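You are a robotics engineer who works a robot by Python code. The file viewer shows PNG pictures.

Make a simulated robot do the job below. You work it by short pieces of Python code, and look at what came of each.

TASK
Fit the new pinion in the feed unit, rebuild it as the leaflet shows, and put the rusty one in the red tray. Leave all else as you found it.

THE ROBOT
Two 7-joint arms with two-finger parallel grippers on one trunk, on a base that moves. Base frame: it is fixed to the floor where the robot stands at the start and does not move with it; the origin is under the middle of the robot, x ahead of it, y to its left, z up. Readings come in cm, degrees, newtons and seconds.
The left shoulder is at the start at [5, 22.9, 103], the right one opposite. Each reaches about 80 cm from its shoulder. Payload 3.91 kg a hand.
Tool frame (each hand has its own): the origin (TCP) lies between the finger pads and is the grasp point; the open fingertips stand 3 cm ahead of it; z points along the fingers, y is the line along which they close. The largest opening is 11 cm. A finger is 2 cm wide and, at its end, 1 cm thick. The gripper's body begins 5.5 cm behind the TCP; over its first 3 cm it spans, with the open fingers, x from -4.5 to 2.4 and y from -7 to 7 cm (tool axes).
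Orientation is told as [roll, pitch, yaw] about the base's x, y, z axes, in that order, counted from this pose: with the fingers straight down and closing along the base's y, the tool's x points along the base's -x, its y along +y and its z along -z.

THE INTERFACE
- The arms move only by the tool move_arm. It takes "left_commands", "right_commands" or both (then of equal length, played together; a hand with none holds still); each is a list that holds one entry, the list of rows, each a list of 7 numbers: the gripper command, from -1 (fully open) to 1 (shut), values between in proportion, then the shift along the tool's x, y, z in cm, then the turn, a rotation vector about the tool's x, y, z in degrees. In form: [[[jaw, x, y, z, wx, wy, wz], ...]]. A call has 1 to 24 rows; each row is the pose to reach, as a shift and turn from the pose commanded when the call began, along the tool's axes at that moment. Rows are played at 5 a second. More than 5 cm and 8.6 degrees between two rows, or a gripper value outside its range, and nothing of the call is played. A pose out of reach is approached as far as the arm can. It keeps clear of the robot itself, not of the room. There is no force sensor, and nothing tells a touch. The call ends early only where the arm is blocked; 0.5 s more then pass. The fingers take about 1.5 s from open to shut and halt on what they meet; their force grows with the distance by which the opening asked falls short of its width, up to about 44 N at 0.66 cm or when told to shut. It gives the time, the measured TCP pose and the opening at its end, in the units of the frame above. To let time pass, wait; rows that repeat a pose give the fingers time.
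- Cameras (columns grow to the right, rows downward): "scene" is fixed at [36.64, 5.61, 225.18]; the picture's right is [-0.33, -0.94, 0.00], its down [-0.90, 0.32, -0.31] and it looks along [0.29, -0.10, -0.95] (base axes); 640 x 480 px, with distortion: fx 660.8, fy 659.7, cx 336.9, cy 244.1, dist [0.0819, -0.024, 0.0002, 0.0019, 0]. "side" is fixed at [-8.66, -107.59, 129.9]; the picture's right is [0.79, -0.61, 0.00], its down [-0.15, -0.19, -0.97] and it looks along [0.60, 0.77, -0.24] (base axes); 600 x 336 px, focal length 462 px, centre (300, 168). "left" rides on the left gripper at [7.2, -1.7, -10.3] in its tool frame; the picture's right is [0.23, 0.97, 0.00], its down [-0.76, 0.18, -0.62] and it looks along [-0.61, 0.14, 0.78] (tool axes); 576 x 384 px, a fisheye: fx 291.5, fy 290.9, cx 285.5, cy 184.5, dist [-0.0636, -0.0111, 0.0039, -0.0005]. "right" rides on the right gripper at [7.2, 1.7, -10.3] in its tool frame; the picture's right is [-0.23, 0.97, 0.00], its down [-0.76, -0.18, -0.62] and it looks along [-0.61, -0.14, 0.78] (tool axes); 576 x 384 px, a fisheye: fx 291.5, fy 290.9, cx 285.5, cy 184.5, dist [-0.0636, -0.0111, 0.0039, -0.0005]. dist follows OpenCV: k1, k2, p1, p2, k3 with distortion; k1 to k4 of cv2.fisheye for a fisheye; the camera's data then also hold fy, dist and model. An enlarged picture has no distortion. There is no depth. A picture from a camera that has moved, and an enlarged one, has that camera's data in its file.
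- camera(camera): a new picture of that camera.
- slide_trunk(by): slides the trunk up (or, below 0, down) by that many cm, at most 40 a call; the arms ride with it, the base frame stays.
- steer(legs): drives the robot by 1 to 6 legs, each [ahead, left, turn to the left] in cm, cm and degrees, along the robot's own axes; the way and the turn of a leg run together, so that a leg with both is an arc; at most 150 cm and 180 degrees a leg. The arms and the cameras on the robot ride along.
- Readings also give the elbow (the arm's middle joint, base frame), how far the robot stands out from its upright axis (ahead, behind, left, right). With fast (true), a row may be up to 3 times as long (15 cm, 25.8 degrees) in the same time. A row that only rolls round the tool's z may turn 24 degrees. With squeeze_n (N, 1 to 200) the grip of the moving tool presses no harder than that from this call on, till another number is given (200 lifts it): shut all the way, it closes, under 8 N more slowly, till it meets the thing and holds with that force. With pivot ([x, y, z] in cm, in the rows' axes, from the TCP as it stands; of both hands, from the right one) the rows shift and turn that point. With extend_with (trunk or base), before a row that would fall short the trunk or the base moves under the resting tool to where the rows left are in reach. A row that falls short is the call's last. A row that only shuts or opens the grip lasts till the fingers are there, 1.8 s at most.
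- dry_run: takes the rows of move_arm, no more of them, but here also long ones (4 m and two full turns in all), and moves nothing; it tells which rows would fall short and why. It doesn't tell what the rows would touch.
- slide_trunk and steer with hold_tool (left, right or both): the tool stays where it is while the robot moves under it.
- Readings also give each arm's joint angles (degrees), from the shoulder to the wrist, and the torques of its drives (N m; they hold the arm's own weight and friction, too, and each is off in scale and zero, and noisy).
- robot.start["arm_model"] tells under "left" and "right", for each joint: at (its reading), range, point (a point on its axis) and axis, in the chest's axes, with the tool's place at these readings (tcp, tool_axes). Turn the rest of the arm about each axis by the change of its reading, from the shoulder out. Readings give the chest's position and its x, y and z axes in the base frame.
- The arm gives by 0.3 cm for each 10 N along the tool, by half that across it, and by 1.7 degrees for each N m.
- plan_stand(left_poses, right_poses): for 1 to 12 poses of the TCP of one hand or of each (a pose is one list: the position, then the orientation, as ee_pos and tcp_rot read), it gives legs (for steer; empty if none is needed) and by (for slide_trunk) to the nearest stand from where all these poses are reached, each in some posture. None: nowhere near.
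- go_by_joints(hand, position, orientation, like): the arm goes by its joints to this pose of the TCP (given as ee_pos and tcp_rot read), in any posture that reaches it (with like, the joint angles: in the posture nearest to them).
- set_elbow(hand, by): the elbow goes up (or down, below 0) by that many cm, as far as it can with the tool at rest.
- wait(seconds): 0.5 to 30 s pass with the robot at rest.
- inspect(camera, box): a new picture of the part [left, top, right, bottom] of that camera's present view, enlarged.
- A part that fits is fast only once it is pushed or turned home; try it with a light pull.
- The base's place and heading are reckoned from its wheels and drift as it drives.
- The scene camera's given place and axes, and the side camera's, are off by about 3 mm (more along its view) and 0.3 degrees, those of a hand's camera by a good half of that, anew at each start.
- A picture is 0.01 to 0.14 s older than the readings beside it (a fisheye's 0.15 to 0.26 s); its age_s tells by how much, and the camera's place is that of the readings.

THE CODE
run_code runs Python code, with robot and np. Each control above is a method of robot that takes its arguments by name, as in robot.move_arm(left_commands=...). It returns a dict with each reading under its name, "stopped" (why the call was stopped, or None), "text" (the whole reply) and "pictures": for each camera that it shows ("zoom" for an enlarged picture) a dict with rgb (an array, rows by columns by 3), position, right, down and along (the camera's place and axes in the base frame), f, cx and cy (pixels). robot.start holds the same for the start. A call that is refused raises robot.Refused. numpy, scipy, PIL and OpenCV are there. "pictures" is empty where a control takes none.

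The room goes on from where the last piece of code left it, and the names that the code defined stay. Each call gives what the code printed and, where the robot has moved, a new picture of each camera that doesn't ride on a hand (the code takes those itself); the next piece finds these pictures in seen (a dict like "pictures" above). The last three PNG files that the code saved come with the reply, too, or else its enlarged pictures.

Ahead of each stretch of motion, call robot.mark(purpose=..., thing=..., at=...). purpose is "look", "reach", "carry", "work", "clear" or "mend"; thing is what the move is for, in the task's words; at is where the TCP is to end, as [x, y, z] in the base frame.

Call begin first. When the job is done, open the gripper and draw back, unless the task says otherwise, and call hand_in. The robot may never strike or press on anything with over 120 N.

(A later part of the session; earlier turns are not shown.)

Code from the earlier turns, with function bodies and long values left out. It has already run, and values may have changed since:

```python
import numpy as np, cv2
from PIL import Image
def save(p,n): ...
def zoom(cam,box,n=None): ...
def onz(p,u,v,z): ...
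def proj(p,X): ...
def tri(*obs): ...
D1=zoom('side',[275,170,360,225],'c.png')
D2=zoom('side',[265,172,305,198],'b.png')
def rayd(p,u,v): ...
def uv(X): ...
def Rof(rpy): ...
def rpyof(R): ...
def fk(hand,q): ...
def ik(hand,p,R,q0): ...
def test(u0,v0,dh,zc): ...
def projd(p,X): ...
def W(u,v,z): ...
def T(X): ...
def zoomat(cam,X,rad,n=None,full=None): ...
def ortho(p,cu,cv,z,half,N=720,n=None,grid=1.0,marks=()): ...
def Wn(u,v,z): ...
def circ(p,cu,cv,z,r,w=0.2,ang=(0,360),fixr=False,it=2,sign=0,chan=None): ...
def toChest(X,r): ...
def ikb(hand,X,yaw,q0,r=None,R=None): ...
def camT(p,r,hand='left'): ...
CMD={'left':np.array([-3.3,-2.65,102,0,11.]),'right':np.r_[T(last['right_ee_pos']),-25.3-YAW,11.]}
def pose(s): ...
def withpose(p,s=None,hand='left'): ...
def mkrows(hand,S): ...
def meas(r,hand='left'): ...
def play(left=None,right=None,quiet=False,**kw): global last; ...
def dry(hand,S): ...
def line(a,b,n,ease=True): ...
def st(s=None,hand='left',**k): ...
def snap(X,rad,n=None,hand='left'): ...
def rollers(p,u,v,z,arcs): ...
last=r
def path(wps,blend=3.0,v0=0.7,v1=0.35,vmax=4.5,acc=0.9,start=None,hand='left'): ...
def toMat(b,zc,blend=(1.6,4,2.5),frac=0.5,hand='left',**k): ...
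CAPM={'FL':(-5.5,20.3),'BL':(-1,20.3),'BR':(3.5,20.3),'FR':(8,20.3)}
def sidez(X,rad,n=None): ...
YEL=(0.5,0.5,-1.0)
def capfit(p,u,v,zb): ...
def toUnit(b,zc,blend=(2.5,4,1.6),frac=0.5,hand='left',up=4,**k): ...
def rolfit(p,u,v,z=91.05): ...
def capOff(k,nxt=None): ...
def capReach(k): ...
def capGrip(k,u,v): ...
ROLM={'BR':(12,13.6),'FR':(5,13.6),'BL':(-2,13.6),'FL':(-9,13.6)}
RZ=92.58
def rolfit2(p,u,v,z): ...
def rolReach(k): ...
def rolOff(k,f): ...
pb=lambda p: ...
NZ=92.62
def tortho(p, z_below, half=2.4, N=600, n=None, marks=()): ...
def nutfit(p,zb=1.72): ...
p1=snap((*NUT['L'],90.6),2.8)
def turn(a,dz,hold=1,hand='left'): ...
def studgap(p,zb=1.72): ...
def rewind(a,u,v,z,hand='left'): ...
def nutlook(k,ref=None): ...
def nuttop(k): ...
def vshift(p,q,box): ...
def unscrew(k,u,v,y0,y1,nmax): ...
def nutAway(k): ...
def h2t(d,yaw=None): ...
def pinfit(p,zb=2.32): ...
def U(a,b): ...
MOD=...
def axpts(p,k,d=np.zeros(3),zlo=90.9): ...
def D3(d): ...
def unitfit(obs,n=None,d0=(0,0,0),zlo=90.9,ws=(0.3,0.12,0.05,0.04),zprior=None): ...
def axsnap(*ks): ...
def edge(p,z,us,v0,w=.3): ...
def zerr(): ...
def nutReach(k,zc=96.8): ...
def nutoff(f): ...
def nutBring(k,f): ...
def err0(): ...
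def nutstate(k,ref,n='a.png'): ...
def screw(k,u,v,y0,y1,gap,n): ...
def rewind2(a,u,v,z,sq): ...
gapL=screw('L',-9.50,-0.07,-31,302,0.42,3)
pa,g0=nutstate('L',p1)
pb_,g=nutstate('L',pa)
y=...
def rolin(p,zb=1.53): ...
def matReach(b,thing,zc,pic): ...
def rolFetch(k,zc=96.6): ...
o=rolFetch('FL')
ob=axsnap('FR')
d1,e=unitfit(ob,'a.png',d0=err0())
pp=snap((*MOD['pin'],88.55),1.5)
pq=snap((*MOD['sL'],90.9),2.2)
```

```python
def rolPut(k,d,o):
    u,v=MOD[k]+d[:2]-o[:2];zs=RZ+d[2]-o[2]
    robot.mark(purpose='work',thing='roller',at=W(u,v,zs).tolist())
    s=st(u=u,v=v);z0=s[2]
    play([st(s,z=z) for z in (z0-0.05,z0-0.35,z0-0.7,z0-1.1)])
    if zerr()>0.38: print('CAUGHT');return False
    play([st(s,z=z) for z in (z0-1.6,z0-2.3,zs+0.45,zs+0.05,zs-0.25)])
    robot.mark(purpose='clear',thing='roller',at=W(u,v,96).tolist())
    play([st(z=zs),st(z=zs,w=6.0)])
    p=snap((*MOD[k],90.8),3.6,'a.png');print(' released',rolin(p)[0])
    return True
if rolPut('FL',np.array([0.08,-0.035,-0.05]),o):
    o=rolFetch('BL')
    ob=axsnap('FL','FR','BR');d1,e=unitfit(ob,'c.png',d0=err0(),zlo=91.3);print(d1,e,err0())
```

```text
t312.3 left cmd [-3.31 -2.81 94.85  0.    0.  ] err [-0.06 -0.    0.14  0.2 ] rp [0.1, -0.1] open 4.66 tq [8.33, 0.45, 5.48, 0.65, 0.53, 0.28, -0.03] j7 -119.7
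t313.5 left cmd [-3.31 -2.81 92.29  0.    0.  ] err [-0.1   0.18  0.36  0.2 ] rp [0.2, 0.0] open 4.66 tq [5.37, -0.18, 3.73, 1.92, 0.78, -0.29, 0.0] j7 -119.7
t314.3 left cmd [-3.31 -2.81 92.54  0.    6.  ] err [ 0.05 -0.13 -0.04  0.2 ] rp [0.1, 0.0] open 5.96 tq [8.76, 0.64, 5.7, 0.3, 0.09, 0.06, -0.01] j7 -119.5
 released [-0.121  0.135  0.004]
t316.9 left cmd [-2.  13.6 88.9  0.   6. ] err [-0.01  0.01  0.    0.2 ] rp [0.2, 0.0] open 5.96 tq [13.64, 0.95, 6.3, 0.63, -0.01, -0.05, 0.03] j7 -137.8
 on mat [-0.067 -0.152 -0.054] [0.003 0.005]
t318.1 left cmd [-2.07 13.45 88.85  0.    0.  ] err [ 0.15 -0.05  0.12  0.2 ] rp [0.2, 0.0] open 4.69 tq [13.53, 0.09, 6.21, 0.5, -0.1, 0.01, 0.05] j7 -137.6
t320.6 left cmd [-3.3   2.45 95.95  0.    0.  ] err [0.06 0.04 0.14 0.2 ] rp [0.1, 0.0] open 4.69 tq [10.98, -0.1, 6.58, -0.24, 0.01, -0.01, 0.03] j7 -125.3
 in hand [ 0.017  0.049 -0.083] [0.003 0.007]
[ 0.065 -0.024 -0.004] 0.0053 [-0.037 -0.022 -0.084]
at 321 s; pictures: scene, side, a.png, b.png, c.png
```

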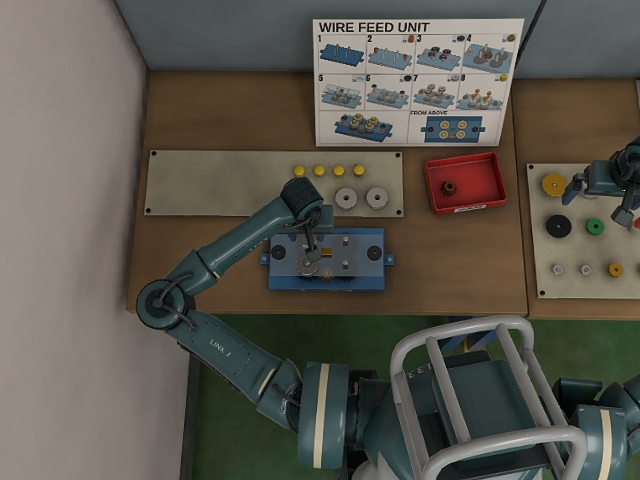

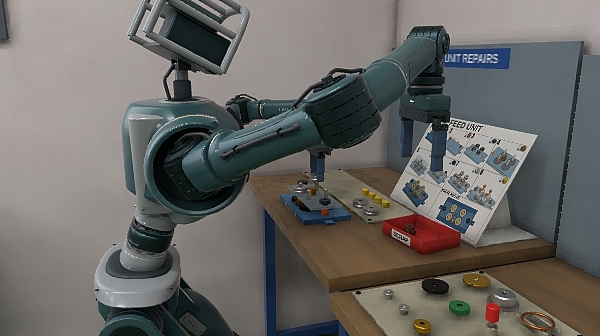

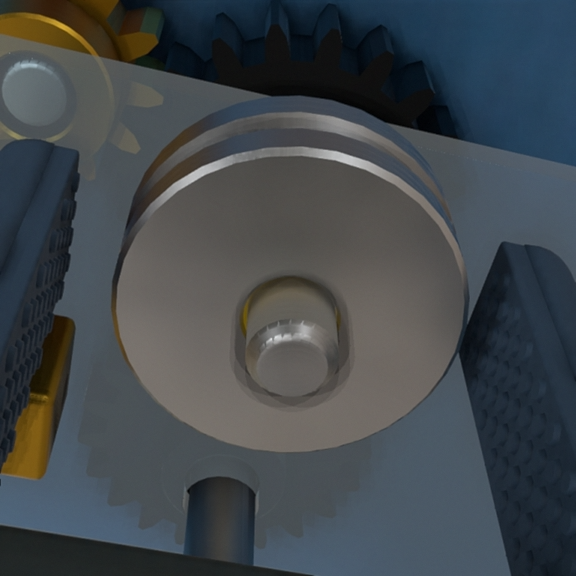

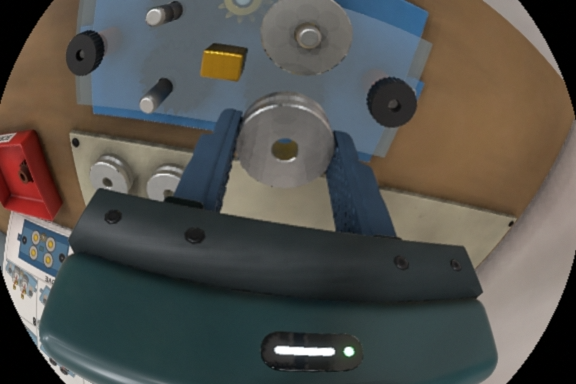

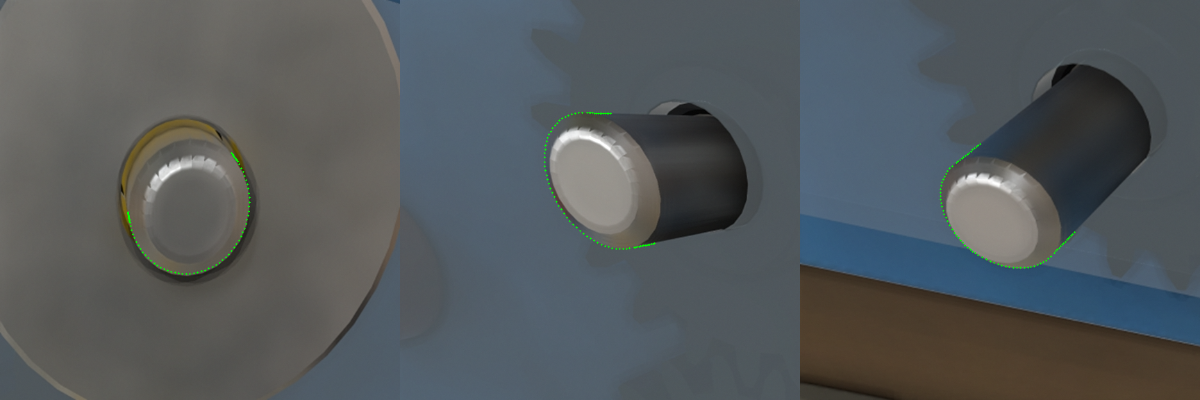

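```python
for x in ob: print(x[1],unitfit([x],d0=d1,zlo=91.3),unitfit([x],d0=d1,zlo=91.3,zprior=-0.08))
print('FR+BR',unitfit(ob[1:],d0=err0(),zlo=91.3))
pr=snap((*MOD['FL'],91),3.2)
print('roller FL',circ(pr,*MOD['FL'],91.05-0.08,2.33,w=.12,ang=(0,360),it=3)-np.r_[MOD['FL'],0,0])
pq=snap((*MOD['sL'],90.9),2.2);print('nut hole',circ(pq,*MOD['sL'],90.9-0.08,0.435,w=.15,it=3)-np.r_[MOD['sL'],0,0])
Image.fromarray(np.hstack([ortho(pr,*MOD['FL'],90.97,2.8,N=500,grid=.5,marks=[(*MOD['FL'],2.33)]),ortho(pq,*MOD['sL'],90.82,2,N=500,grid=.5,marks=[(*MOD['sL'],.435),(*MOD['sL'],1.51)])])).save('a.png')
sidez((-4,2.6,92),3.2,'c.png');
```

```text
FL (array([ 0.086, -0.04 ,  0.167]), 0.0034) (array([ 0.056, -0.   , -0.049]), 0.0031)
FR (array([ 0.814,  0.252, -1.633]), 0.0065) (array([ 0.065, -0.029, -0.092]), 0.005)
BR (array([ 0.598,  0.63 , -1.193]), 0.0053) (array([ 0.096,  0.011, -0.065]), 0.0015)
FR+BR (array([ 0.06 , -0.028,  0.003]), 0.0034)
roller FL [ 0.079 -0.028  2.406  0.004]
nut hole [0.031 0.052 0.423 0.013]
at 321 s; pictures: a.png, c.png
```

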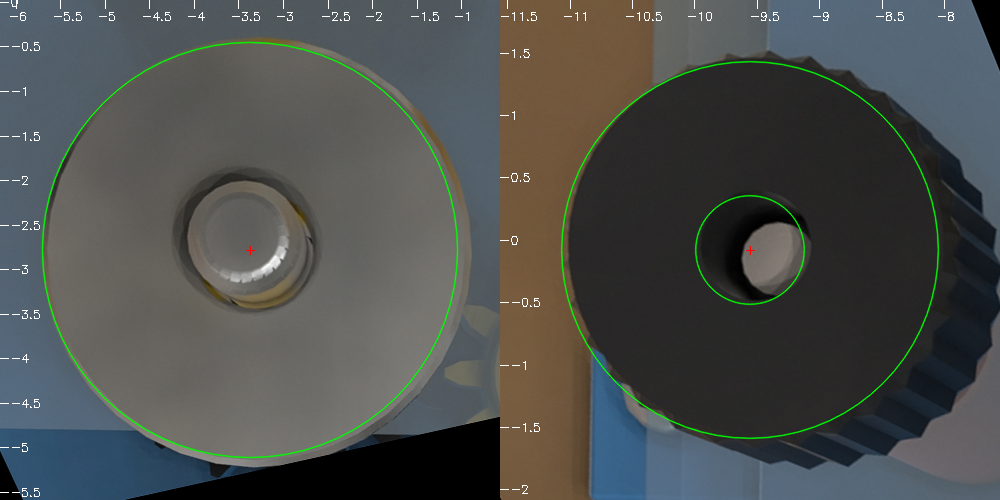

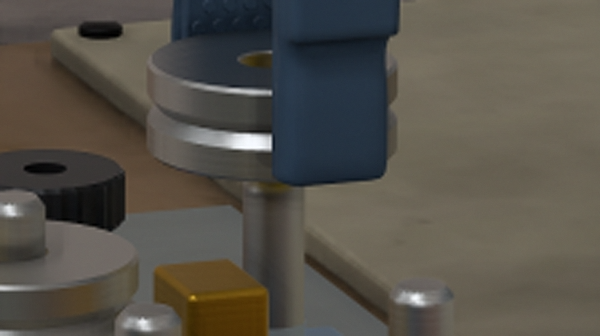

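```python
def hoverfit(*ks):
    ob=axsnap(*ks);z0=err0()[2]/0.6*0.7-0.02
    d,e=unitfit(ob,'c.png',d0=err0(),zlo=91.3,zprior=z0);print(' unit',d,e,'reading',err0()/0.6)
    for x in ob: print('   ',x[1],unitfit([x],d0=d,zlo=91.3,zprior=d[2]))
    pp=None
    if ks and CMD['left'][1]<0:
        pp=snap((*MOD['pin'],88.55),1.5);print('    pin',circ(pp,*(MOD['pin']+d[:2]),88.55+d[2],0.45,w=.15,it=3)-np.r_[MOD['pin'],0,0])
    return d
if rolPut('BL',np.array([0.07,0.02,-0.07]),o):
    o=rolFetch('FR')
    d=hoverfit('FL','BR')
    sidez((4,-2.6,92),3.2,'a.png')
```

```text
t321.8 left cmd [-3.25  2.42 94.85  0.    0.  ] err [ 0.09  0.1  -0.    0.2 ] rp [0.3, -0.2] open 4.69 tq [10.07, -1.1, 6.45, 0.56, 0.47, -0.24, -0.03] j7 -125.0
t323.0 left cmd [-3.25  2.42 92.34  0.    0.  ] err [0.04 0.04 0.35 0.2 ] rp [0.1, -0.2] open 4.69 tq [7.7, -0.57, 4.7, 0.52, 0.43, 0.16, -0.01] j7 -125.2
t323.7 left cmd [-3.25  2.42 92.59  0.    6.  ] err [ 0.04 -0.14 -0.08  0.2 ] rp [0.2, -0.1] open 5.97 tq [9.68, 0.64, 5.94, 0.46, -0.05, -0.1, 0.04] j7 -125.1
 released [-0.014  0.137  0.065]
t326.2 left cmd [ 5.  13.6 88.9  0.   6. ] err [ 0.01 -0.13  0.09  0.2 ] rp [0.2, -0.1] open 5.97 tq [14.03, 0.82, 6.07, 0.79, -0.04, -0.08, 0.01] j7 -130.0
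 on mat [ 0.102 -0.036 -0.153] [0.004 0.004]
t327.4 left cmd [ 5.1  13.56 88.75  0.    0.  ] err [0.03 0.02 0.12 0.2 ] rp [0.2, -0.1] open 4.66 tq [14.14, 0.64, 6.2, 0.45, 0.14, -0.06, -0.05] j7 -129.8
t330.3 left cmd [ 4.62 -2.89 95.95  0.    0.  ] err [ 0.09 -0.1   0.03  0.2 ] rp [0.2, -0.1] open 4.66 tq [10.45, 0.19, 6.06, -0.07, 0.01, -0.03, 0.01] j7 -105.4
 in hand [ 0.007 -0.036  0.016] [0.003 0.003]
 unit [ 0.038 -0.014 -0.058] 0.002 reading [-0.092  0.101 -0.03 ]
    FL (array([ 0.032, -0.009, -0.061]), 0.0003)
    BR (array([ 0.039, -0.019, -0.059]), 0.0018)
    pin [ 0.03  -0.038  0.45   0.003]
at 330 s; pictures: scene, side, b.png, c.png, a.png
```

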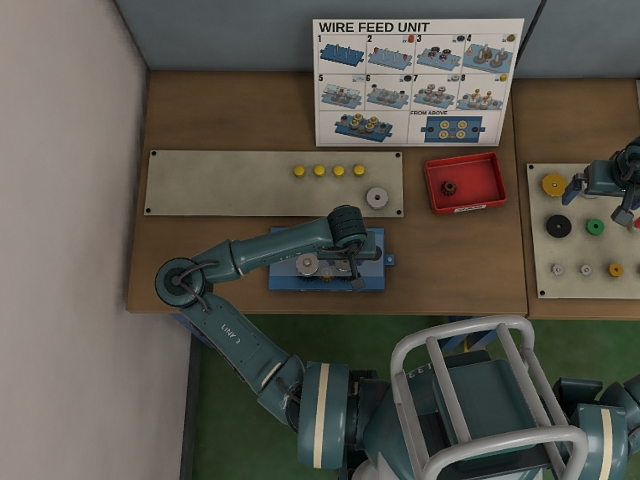

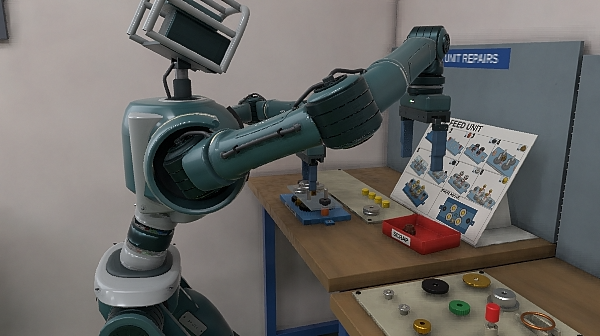

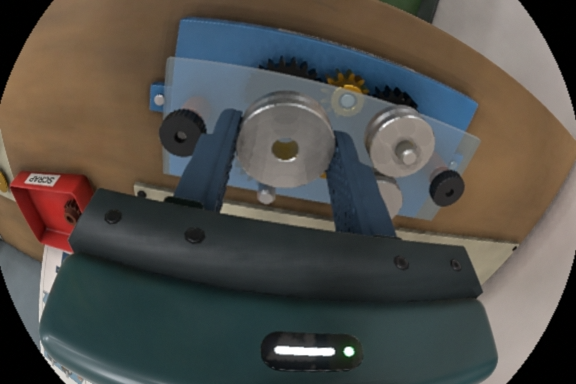

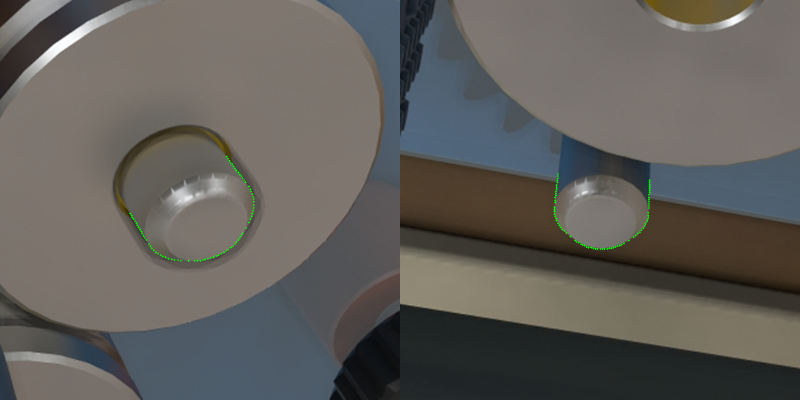

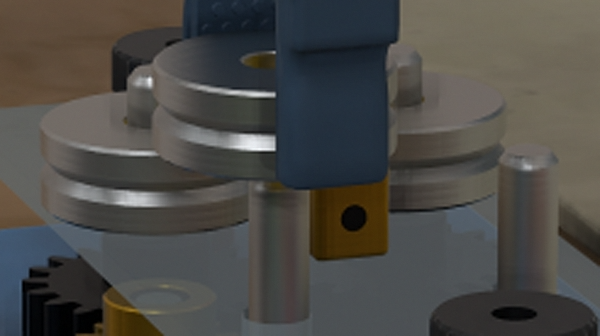

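```python
BIAS=np.array([-0.01,0.05,0])
if rolPut('FR',d+BIAS,o):
    o=rolFetch('BR')
    d=hoverfit('FR','FL')
    sidez((4,2.6,92),3.2,'a.png')
```

```text
t331.4 left cmd [ 4.64 -2.82 94.85  0.    0.  ] err [-0.    0.   -0.05  0.2 ] rp [0.2, -0.1] open 4.66 tq [10.14, -0.08, 6.09, -0.04, -0.08, -0.1, 0.04] j7 -105.5
t332.7 left cmd [ 4.64 -2.82 92.26  0.    0.  ] err [ 0.01 -0.08  0.37  0.2 ] rp [0.2, -0.1] open 4.66 tq [8.76, 0.57, 5.04, 0.25, -0.09, -0.19, -0.05] j7 -105.6
t333.4 left cmd [ 4.64 -2.82 92.51  0.    6.  ] err [ 0.   -0.07  0.12  0.2 ] rp [0.2, -0.1] open 6.05 tq [9.97, 0.14, 5.5, 0.26, 0.02, -0.04, 0.0] j7 -105.6
 released [-0.003 -0.026 -0.014]
t336.1 left cmd [12.  13.6 88.9  0.   6. ] err [ 0.12 -0.03 -0.01  0.2 ] rp [0.2, -0.1] open 6.05 tq [15.62, 0.11, 6.22, 0.57, 0.01, -0.03, 0.04] j7 -124.0
 on mat [-0.082 -0.022  0.036] [0.003 0.005]
t337.3 left cmd [11.92 13.58 88.94  0.    0.  ] err [ 0.11  0.02 -0.09  0.2 ] rp [0.2, -0.1] open 4.66 tq [15.28, -0.24, 6.14, 0.28, -0.06, 0.06, 0.04] j7 -124.0
t340.0 left cmd [ 4.7   2.34 95.95  0.    0.  ] err [0.   0.01 0.07 0.1 ] rp [0.2, 0.0] open 4.66 tq [12.09, 0.0, 6.7, -0.12, -0.01, -0.04, 0.0] j7 -113.1
 in hand [ 0.005 -0.022 -0.009] [0.003 0.01 ]
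 unit [-0.035 -0.019 -0.026] 0.0043 reading [-0.003 -0.009 -0.07 ]
    FR (array([-0.03 , -0.03 , -0.003]), 0.0023)
    FL (array([-0.032, -0.017, -0.018]), 0.0019)
at 340 s; pictures: scene, side, b.png, c.png, a.png
```

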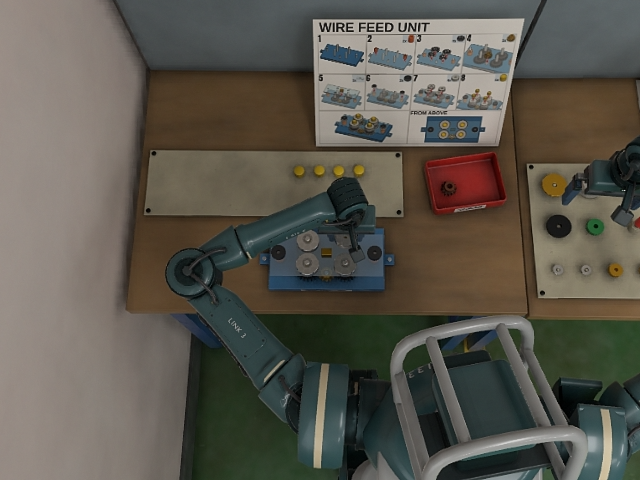

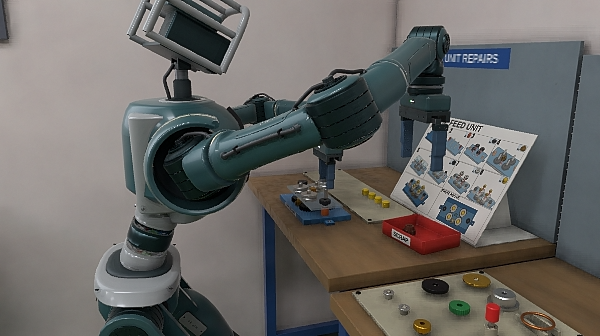

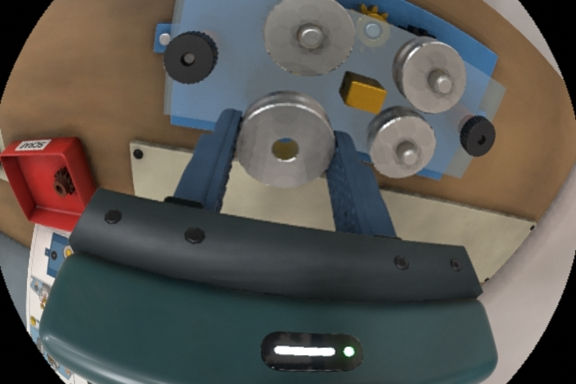

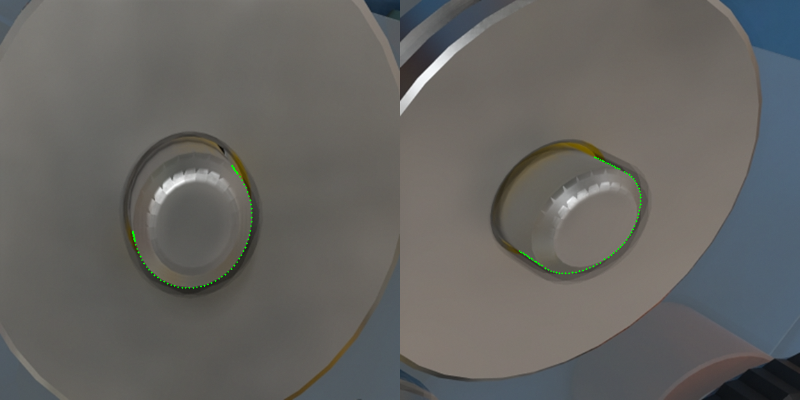

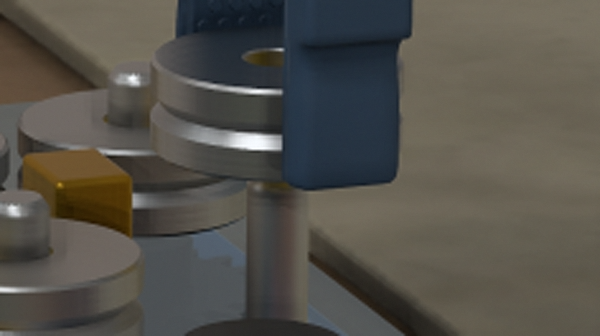

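```python
def capin(p,zb=3.35):
    q=withpose(p,[0,0,100,0,0],'left');f=capfit(q,0,0,100-zb)
    h=(f[3]-f[1]-0.012)/0.26
    return np.array([(f[0]+f[2])/2,f[1]-0.45*h,h]),f
def capFetch(k,zc=96.6):
    p=matReach([*CAPM[k],88.98,0,3.6],'yellow cap',zc,3.2);o,f=capin(p);print(' on mat',o,f[4:])
    assert abs(o[:2]).max()<0.45 and abs(o[2])<0.45
    u,v=CMD['left'][:2]+o[:2];z=CMD['left'][2]+np.clip(o[2],-.12,.12)
    robot.mark(purpose='work',thing='yellow cap',at=W(u,v,z).tolist())
    play([st(u=u,v=v,z=z),st(u=u,v=v,z=z,w=0)])
    a=CMD['left'];b=np.r_[MOD[k],96.0,0,0]
    fr=0.42 if k[0]=='F' else 0.52
    S=path([st(a,z=92.8),st(a+(b-a)*fr,z=97.1),st(b,z=97.3),b],blend=(2.2,3,1.0),v0=0.7,v1=0.3,acc=0.9)
    robot.mark(purpose='carry',thing='yellow cap',at=W(*MOD[k],94.45).tolist())
    play(S+[S[-1]]*3)
    p=snap((*MOD[k],93.0),3.6,'b.png');o,f=capin(p);print(' in hand',o,f)
    return o,p
if rolPut('BR',d+BIAS,o):
    o,p=capFetch('FR')
    d=hoverfit('FL','BR')
    print('roller',rolfit(p,*MOD['FR'],91.05+d[2])-np.r_[MOD['FR'],0,0])
    sidez((0,0,91.5),4,'a.png')
```

```text
t341.1 left cmd [ 4.65  2.39 94.85  0.    0.  ] err [-0.05  0.06  0.03  0.1 ] rp [0.1, 0.0] open 4.66 tq [12.39, -0.1, 6.15, 0.02, -0.17, 0.31, 0.04] j7 -113.4
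t342.5 left cmd [ 4.65  2.39 92.31  0.    0.  ] err [ 0.11 -0.01  0.29  0.2 ] rp [0.1, -0.2] open 4.66 tq [10.36, 1.09, 4.96, 0.27, 0.05, 0.64, 0.02] j7 -113.2
t343.2 left cmd [ 4.65  2.39 92.56  0.    6.  ] err [ 0.05 -0.11  0.04  0.2 ] rp [0.1, -0.2] open 6.04 tq [11.12, 0.66, 6.11, -0.05, 0.07, -0.02, -0.08] j7 -113.0
 released [ 0.061  0.08  -0.001]
t346.1 left cmd [ 8.   20.3  88.98  0.    3.6 ] err [ 0.08 -0.02  0.24  0.2 ] rp [-0.1, -0.2] open 3.6 tq [16.57, 0.65, 5.29, 0.75, -0.03, -0.1, 0.04] j7 -140.3
 on mat [-0.125  0.127 -0.212] [0.002 0.003]
t347.0 left cmd [ 7.88 20.43 88.86  0.    0.  ] err [ 0.1  -0.03  0.09  0.2 ] rp [-0.1, 0.0] open 2.18 tq [16.6, 0.86, 5.11, 0.51, -0.01, -0.02, 0.01] j7 -140.9
t350.1 left cmd [ 4.62 -2.89 96.    0.    0.  ] err [-0.03 -0.02  0.16  0.2 ] rp [-0.1, 0.0] open 2.18 tq [10.66, -0.3, 5.74, -0.43, 0.06, 0.06, -0.01] j7 -105.6
 in hand [ 0.008 -0.006 -0.08 ] [ 0.007 -0.042  0.009 -0.051  0.002  0.003]
 unit [ 0.021  0.061 -0.057] 0.007 reading [ 0.034  0.019 -0.16 ]
    FL (array([ 0.013,  0.067, -0.054]), 0.0003)
    BR (array([ 0.027,  0.045, -0.055]), 0.0021)
    pin [0.008 0.044 0.45  0.003]
roller [-0.012  0.088  2.33   0.003]
at 350 s; pictures: scene, side, b.png, c.png, a.png
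```

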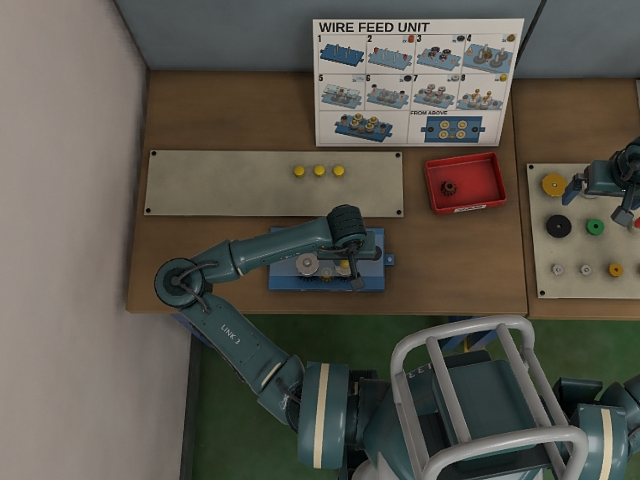

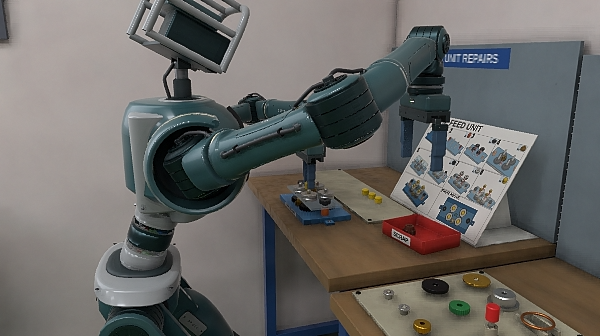

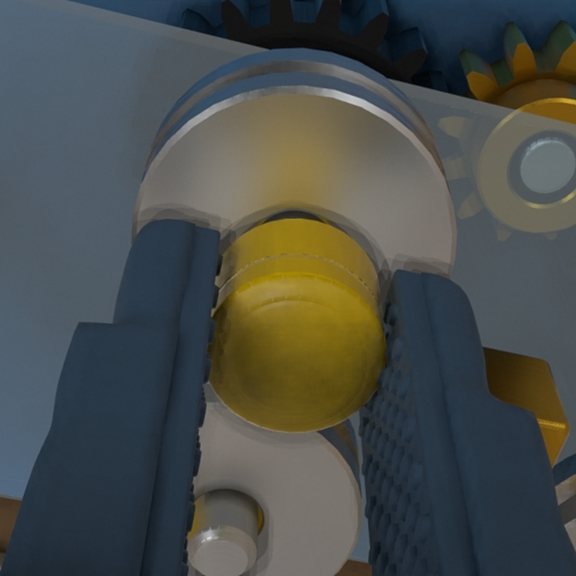

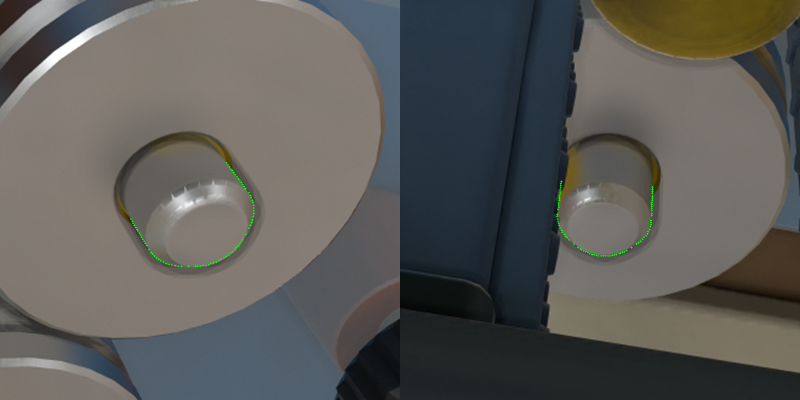

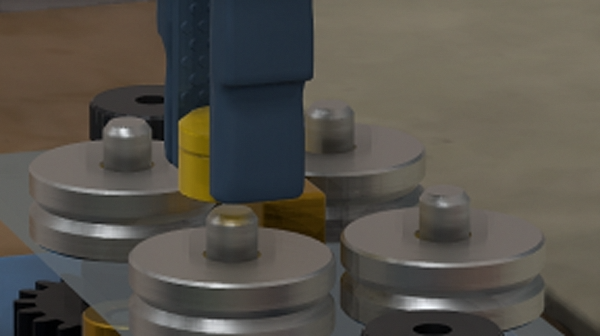

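```python
def capPress(k,d,o,over=0.65):
    u,v=MOD[k]+d[:2]-o[:2];zs=94.45+d[2]-o[2]
    robot.mark(purpose='work',thing='yellow cap',at=W(u,v,zs).tolist())
    s=st(u=u,v=v);z0=s[2];t0=np.array(last['left_joint torques'])
    play([st(s,z=z) for z in (z0-0.05,z0-0.35,z0-0.65,z0-0.9)])
    if zerr()>0.4: print('CAUGHT');return None
    play([st(s,z=z) for z in (zs+0.3,zs-0.05,zs-over*0.6,zs-over,zs-over,zs-over)])
    ref=st(s,z=zs)
    p=withpose(snap((u,v,92.2),3.2),ref);A=rolfit(p,u,v);ca=capfit(p,u,v,91.1);tp=np.array(last['left_joint torques'])
    print(' pressed: roller',A[:2],'cap',ca[:4],'gap gauge %.3f'%(ca[1]-A[1]),'dtq %.1f'%((tp-t0)[[0,2]].sum()))
    play([st(s,z=z) for z in (zs-0.1,zs+0.17,zs+0.17,zs+0.17,zs+0.17)])
    p=withpose(snap((u,v,92.2),3.2,'a.png'),ref);B=rolfit(p,u,v);cb=capfit(p,u,v,91.1);tp=np.array(last['left_joint torques'])
    rise=((cb[1]-B[1])-(ca[1]-A[1]))/0.36
    print(' pulled: roller',B[:2],'cap',cb[:4],'rise %.3f'%rise,'dtq %.1f'%((tp-t0)[[0,2]].sum()))
    return zs,rise
res=capPress('FR',d+np.array([-0.005,0.03,0]),o)
sidez((0,0,91.5),4,'c.png');
```

```text
t351.4 left cmd [ 4.63 -2.79 95.1   0.    0.  ] err [ 0.05 -0.04 -0.06  0.2 ] rp [-0.1, 0.0] open 2.18 tq [9.98, 0.42, 5.67, -0.04, -0.11, -0.08, 0.06] j7 -105.8
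t352.7 left cmd [ 4.63 -2.79 93.82  0.    0.  ] err [0.04 0.01 0.83 0.2 ] rp [-0.2, 0.1] open 2.18 tq [6.0, -0.87, 1.87, -0.75, -0.81, -0.39, 0.01] j7 -106.1
 pressed: roller [ 4.63  -2.847] cap [ 4.635 -2.827  4.64  -2.829] gap gauge 0.019 dtq -8.5
t353.8 left cmd [ 4.63 -2.79 94.64  0.    0.  ] err [0.04 0.01 0.01 0.2 ] rp [-0.2, 0.1] open 2.18 tq [10.79, -0.28, 6.25, -0.05, -0.14, 0.06, 0.0] j7 -105.8
 pulled: roller [ 4.632 -2.848] cap [ 4.636 -2.827  4.641 -2.829] rise 0.003 dtq 0.6
at 354 s; pictures: scene, side, a.png, c.png
```

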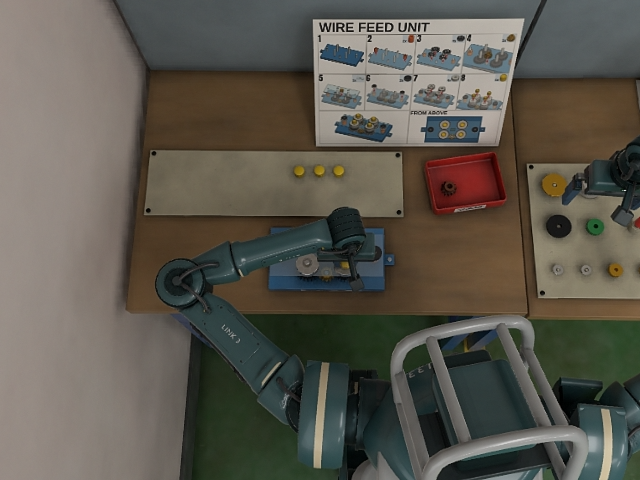

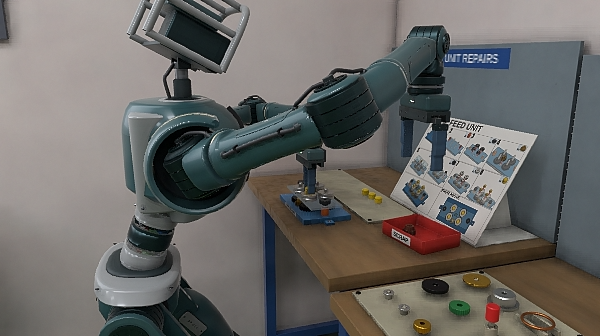

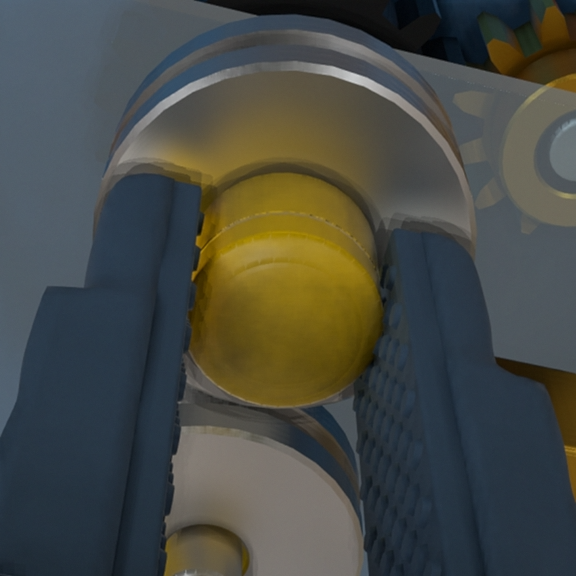

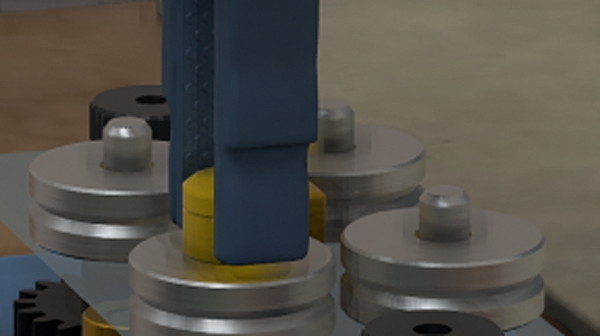

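```python
def pullmore(zs,dz):
    u,v=CMD['left'][:2];ref=st(z=zs)
    p=withpose(snap((u,v,92.2),3.2),ref);A=rolfit(p,u,v);ca=capfit(p,u,v,91.1)
    play([st(dz=dz)]*4)
    p=withpose(snap((u,v,92.2),3.2,'a.png'),ref);B=rolfit(p,u,v);cb=capfit(p,u,v,91.1)
    rise=((cb[1]-B[1])-(ca[1]-A[1]))/0.36;print(' rise %.3f'%rise,A[:2],B[:2]);return rise
rise=pullmore(res[0],0.1)
```

```text
t354.7 left cmd [ 4.63 -2.79 94.74  0.    0.  ] err [ 0.04  0.01 -0.09  0.2 ] rp [-0.2, 0.1] open 2.18 tq [11.82, -0.07, 7.1, -0.29, -0.12, 0.0, -0.01] j7 -105.8
 rise 0.001 [ 4.632 -2.848] [ 4.632 -2.848]
at 355 s; pictures: scene, side, a.png
```

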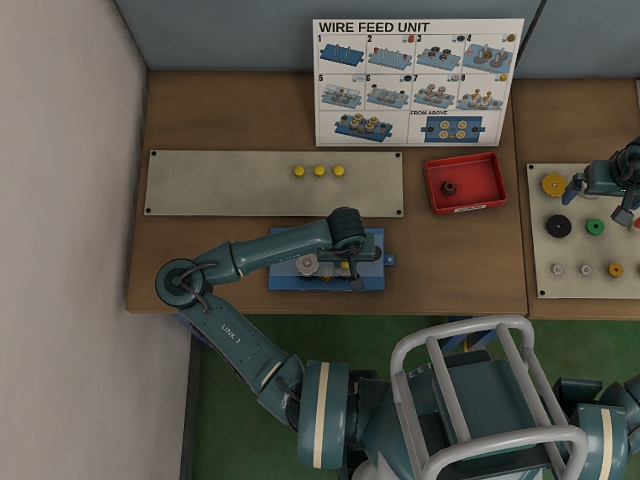

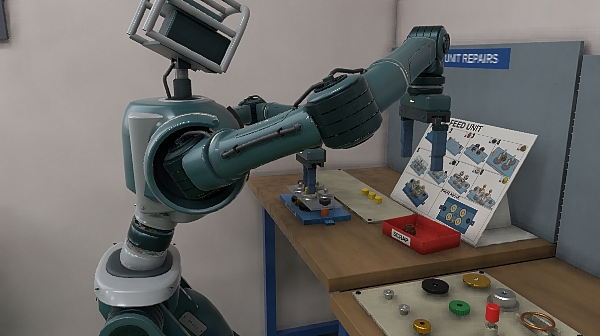

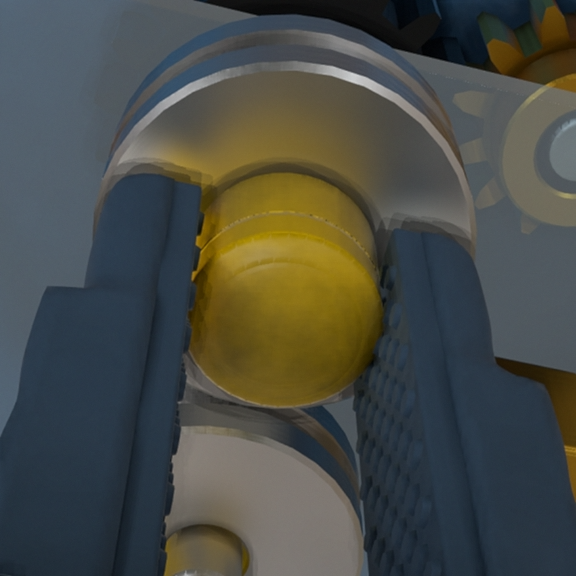

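```python
def capRelease():
    robot.mark(purpose='clear',thing='yellow cap',at=W(*CMD['left'][:2],97).tolist())
    play([st(w=3.6)])
capRelease()
o,p=capFetch('FL',97.3)
d=hoverfit('BL','BR')
print('roller',rolfit(p,*MOD['FL'],91.05+d[2])-np.r_[MOD['FL'],0,0])
Dn=zoom('side',[275,170,360,225]);Image.fromarray(np.vstack([D1['rgb'],Dn['rgb']])).save('a.png')
```

```text
t355.5 left cmd [ 4.63 -2.79 94.74  0.    3.6 ] err [0.02 0.01 0.09 0.2 ] rp [-0.2, 0.1] open 3.58 tq [9.97, -0.6, 5.39, 0.08, -0.01, -0.01, 0.03] j7 -106.0
t358.5 left cmd [-5.5  20.3  88.98  0.    3.6 ] err [0.12 0.02 0.08 0.2 ] rp [-0.2, 0.1] open 3.58 tq [15.39, 0.81, 5.48, 0.78, 0.01, -0.1, 0.01] j7 -153.9
 on mat [-0.037 -0.018 -0.15 ] [0.002 0.003]
t359.6 left cmd [-5.54 20.28 88.86  0.    0.  ] err [ 0.02 -0.06  0.05  0.2 ] rp [-0.2, 0.1] open 2.18 tq [15.57, 0.48, 5.63, 0.43, 0.03, -0.02, 0.01] j7 -153.9
t362.7 left cmd [-3.38 -2.78 96.    0.    0.  ] err [-0.16  0.15 -0.14  0.2 ] rp [-0.2, 0.1] open 2.19 tq [8.58, -0.67, 5.49, -0.17, 0.0, 0.01, -0.02] j7 -120.1
 in hand [-0.001 -0.041  0.03 ] [-0.001 -0.027 -0.002 -0.007  0.002  0.003]
 unit [ 0.046 -0.113  0.13 ] 0.0052 reading [ 0.157 -0.155  0.14 ]
    BL (array([ 0.034, -0.065,  0.137]), 0.0128)
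    BR (array([ 0.049, -0.11 ,  0.125]), 0.0017)
    pin [ 0.051 -0.061  0.447  0.002]
roller [ 0.104 -0.015  2.33   0.003]
at 363 s; pictures: scene, side, b.png, c.png, a.png
```

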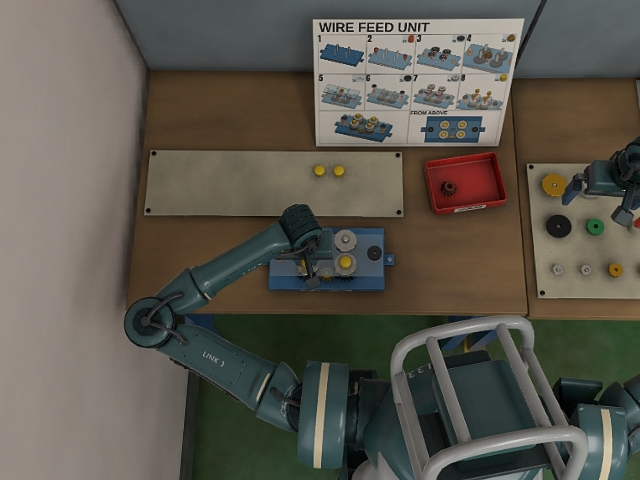

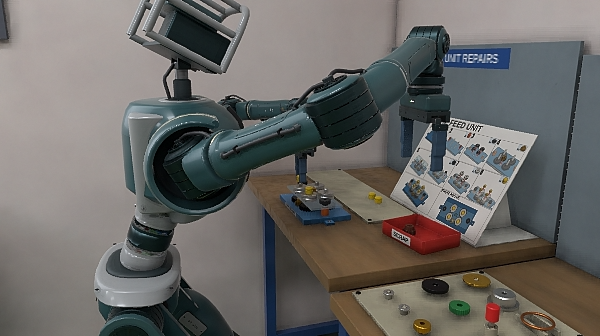

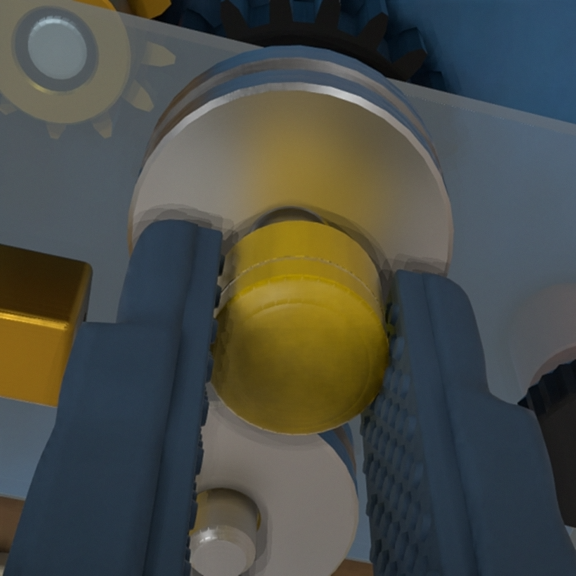

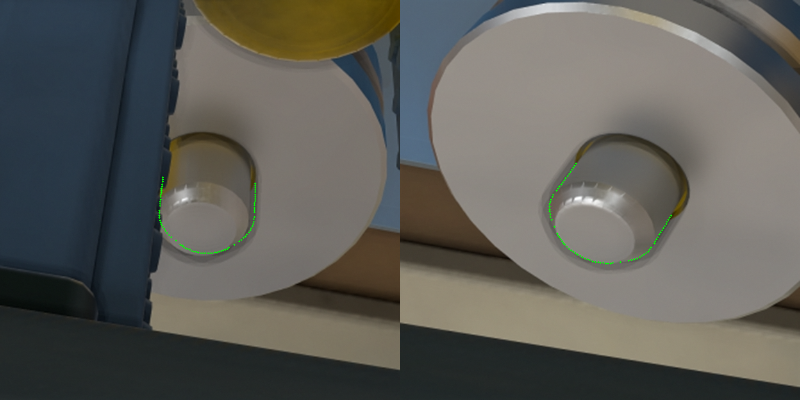

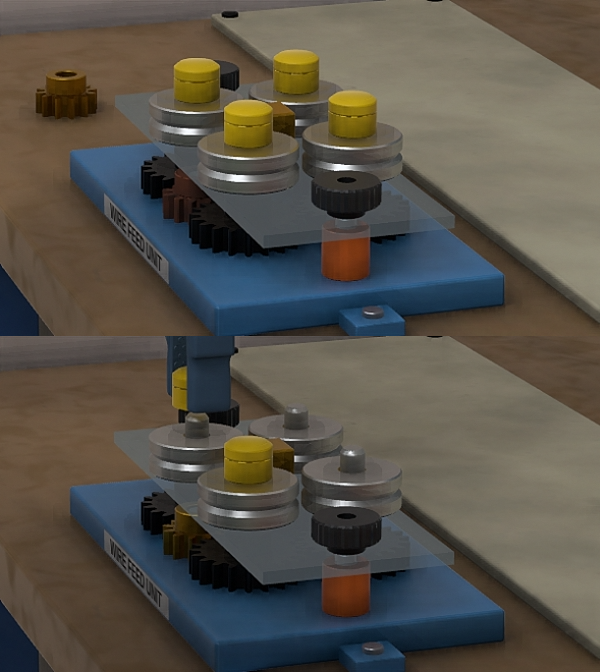

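```python
def capPress(k,d,o,over=0.62):
    u,v=MOD[k]+d[:2]-o[:2];zs=94.48+d[2]-o[2]
    robot.mark(purpose='work',thing='yellow cap',at=W(u,v,zs).tolist())
    s=st(u=u,v=v);z0=s[2]
    play([st(s,z=z) for z in (z0-0.05,z0-0.35,z0-0.6,z0-0.8)]);t0=np.array(last['left_joint torques'])
    if zerr()>0.4: print('CAUGHT');return None
    play([st(s,z=z) for z in (zs+0.3,zs-0.05,zs-over*0.6,zs-over,zs-over,zs-over)])
    ref=st(s,z=zs)
    p=withpose(snap((u,v,92.2),3.2),ref);A=rolfit(p,u,v);ca=capfit(p,u,v,91.1);tp=np.array(last['left_joint torques'])
    print(' pressed: roller',A[:2],'cap',ca[:4],'gap gauge %.3f'%(ca[1]-A[1]),'dtq %.1f'%((tp-t0)[[0,2]].sum()))
    play([st(s,z=z) for z in (zs-0.1,zs+0.19,zs+0.19,zs+0.19,zs+0.19)])
    p=withpose(snap((u,v,92.2),3.2,'a.png'),ref);B=rolfit(p,u,v);cb=capfit(p,u,v,91.1);tp=np.array(last['left_joint torques'])
    rise=((cb[1]-B[1])-(ca[1]-A[1]))/0.36;dt=(tp-t0)[[0,2]].sum()
    print(' pulled: roller',B[:2],'cap',cb[:4],'rise %.3f'%rise,'dtq %.1f'%dt)
    return zs,rise,dt
res=capPress('FL',np.array([0.06,-0.04,0.12]),o)
sidez((0,0,91.5),4,'c.png');
```

```text
t363.8 left cmd [-3.31 -2.78 95.2   0.    0.  ] err [0.03 0.02 0.06 0.2 ] rp [-0.2, 0.1] open 2.19 tq [7.75, 0.08, 5.33, 0.21, 0.0, -0.05, 0.05] j7 -120.0
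t365.0 left cmd [-3.31 -2.78 93.95  0.    0.  ] err [-0.13  0.08  0.51  0.3 ] rp [-0.2, -0.1] open 2.19 tq [4.66, -0.66, 2.43, 0.78, 0.39, 0.01, 0.01] j7 -120.1
 pressed: roller [-3.3   -2.812] cap [-3.329 -2.75  -3.339 -2.693] gap gauge 0.062 dtq -6.0
t366.1 left cmd [-3.31 -2.78 94.76  0.    0.  ] err [-0.13  0.09 -0.3   0.3 ] rp [-0.3, 0.0] open 2.19 tq [9.21, 0.03, 6.24, 0.76, 0.78, 0.72, -0.01] j7 -120.0
 pulled: roller [-3.3   -2.816] cap [-3.332 -2.753 -3.339 -2.694] rise 0.004 dtq 2.4
at 366 s; pictures: scene, side, a.png, c.png
```

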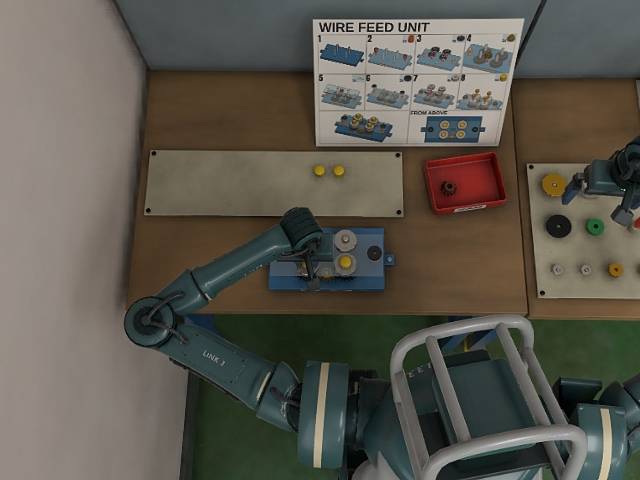

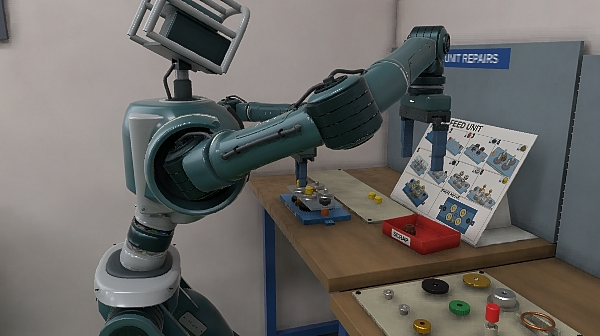

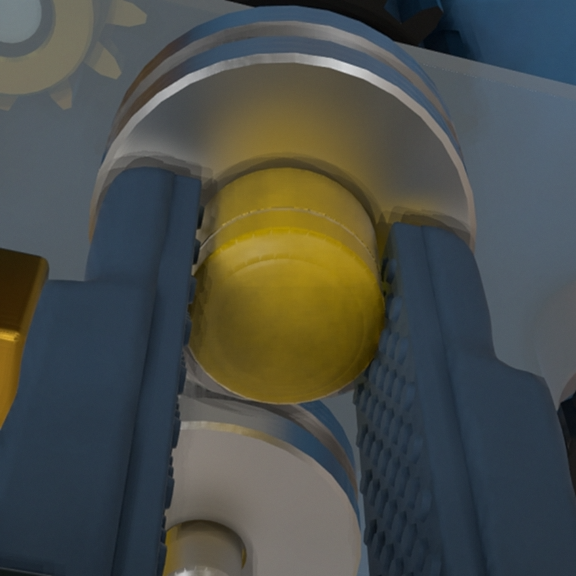

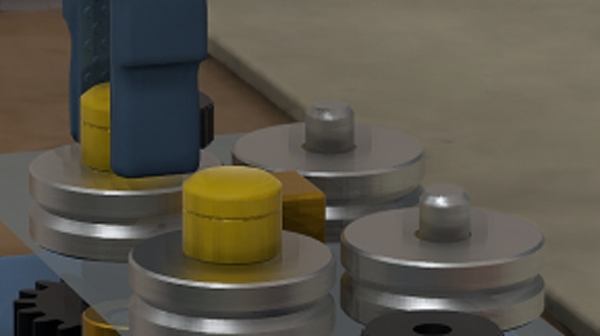

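```python
D2n=zoom('side',[265,172,305,198])
Image.fromarray(np.hstack([cv2.resize(D2['rgb'][60:300,380:600],None,fx=2,fy=2,interpolation=cv2.INTER_CUBIC),cv2.resize(D2n['rgb'][60:300,380:600],None,fx=2,fy=2,interpolation=cv2.INTER_CUBIC)])).save('a.png')
def yel(p): return p['rgb'].astype(float)@np.array(YEL)
for p in (D2,D2n):
    c=yel(p)[80:220,456:464].mean(1);t=c.max()/2;i=np.where(c>t)[0];print(i.min()+80,i.max()+80,round(p['f']/140,1),'px/cm')
```

```text
107 184 42.6 px/cm
108 184 42.6 px/cm
at 366 s; pictures: a.png
```

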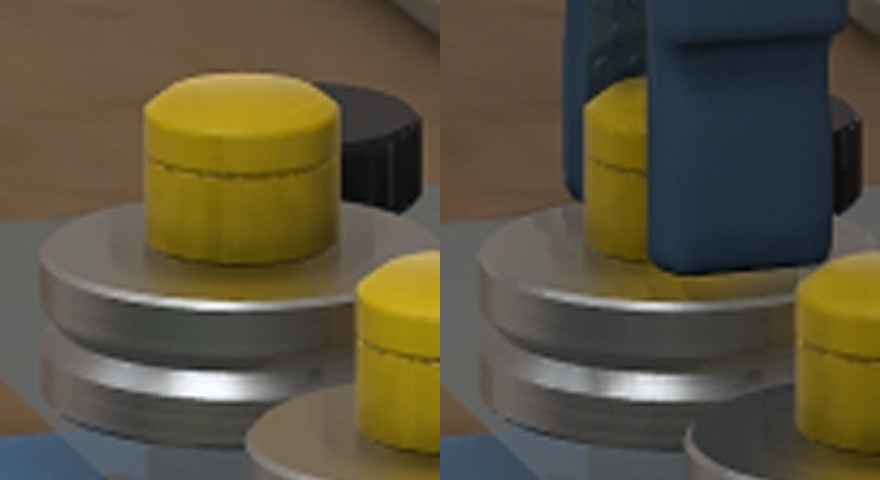

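```python
capRelease()
o,p=capFetch('BL',97.3)
d=hoverfit('BR')
print('roller',rolfit(p,*MOD['BL'],91.05+d[2])-np.r_[MOD['BL'],0,0])
def capsil(k,dz):
    q=snap((*MOD[k],92.4),2.0);return circ(q,*MOD[k],92.65+dz,1.15,w=.22,ang=(0,180) ,fixr=True,sign=-1,chan=YEL,it=3)-np.r_[MOD[k],0,0]
print('cap FL',capsil('FL',d[2]))
sidez((0,0,91.5),4,'a.png');
```

```text
t366.8 left cmd [-3.31 -2.78 94.76  0.    3.6 ] err [-0.03 -0.04  0.03  0.  ] rp [0.0, 0.0] open 3.57 tq [7.76, -0.26, 5.52, -0.26, 0.1, -0.04, -0.03] j7 -120.1
t369.6 left cmd [-1.   20.3  88.98  0.    3.6 ] err [-0.11  0.1  -0.14  0.  ] rp [0.0, 0.0] open 3.57 tq [15.43, 0.09, 5.48, 0.47, 0.0, -0.08, 0.03] j7 -148.9
 on mat [ 0.14   0.07  -0.035] [0.001 0.003]
t370.3 left cmd [-0.86 20.37 88.94  0.    0.  ] err [-0.01  0.08 -0.08  0.  ] rp [0.0, 0.0] open 2.16 tq [15.9, 0.93, 5.5, 0.81, -0.01, -0.02, 0.01] j7 -148.9
t373.2 left cmd [-3.3   2.45 96.    0.    0.  ] err [-0.02 -0.11 -0.02  0.  ] rp [0.0, 0.0] open 2.17 tq [10.42, -0.33, 6.08, -0.11, 0.02, 0.01, 0.0] j7 -125.5
 in hand [ 0.001 -0.041  0.018] [ 0.004 -0.033 -0.002 -0.017  0.002  0.006]
 unit [-0.01   0.089 -0.   ] 0.0091 reading [0.023 0.111 0.02 ]
    BR (array([-0.021,  0.09 ,  0.005]), 0.0105)
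roller [0.079 0.093 2.33  0.003]
cap FL [0.051 0.106 1.15  0.002]
at 373 s; pictures: scene, side, b.png, c.png, a.png
```

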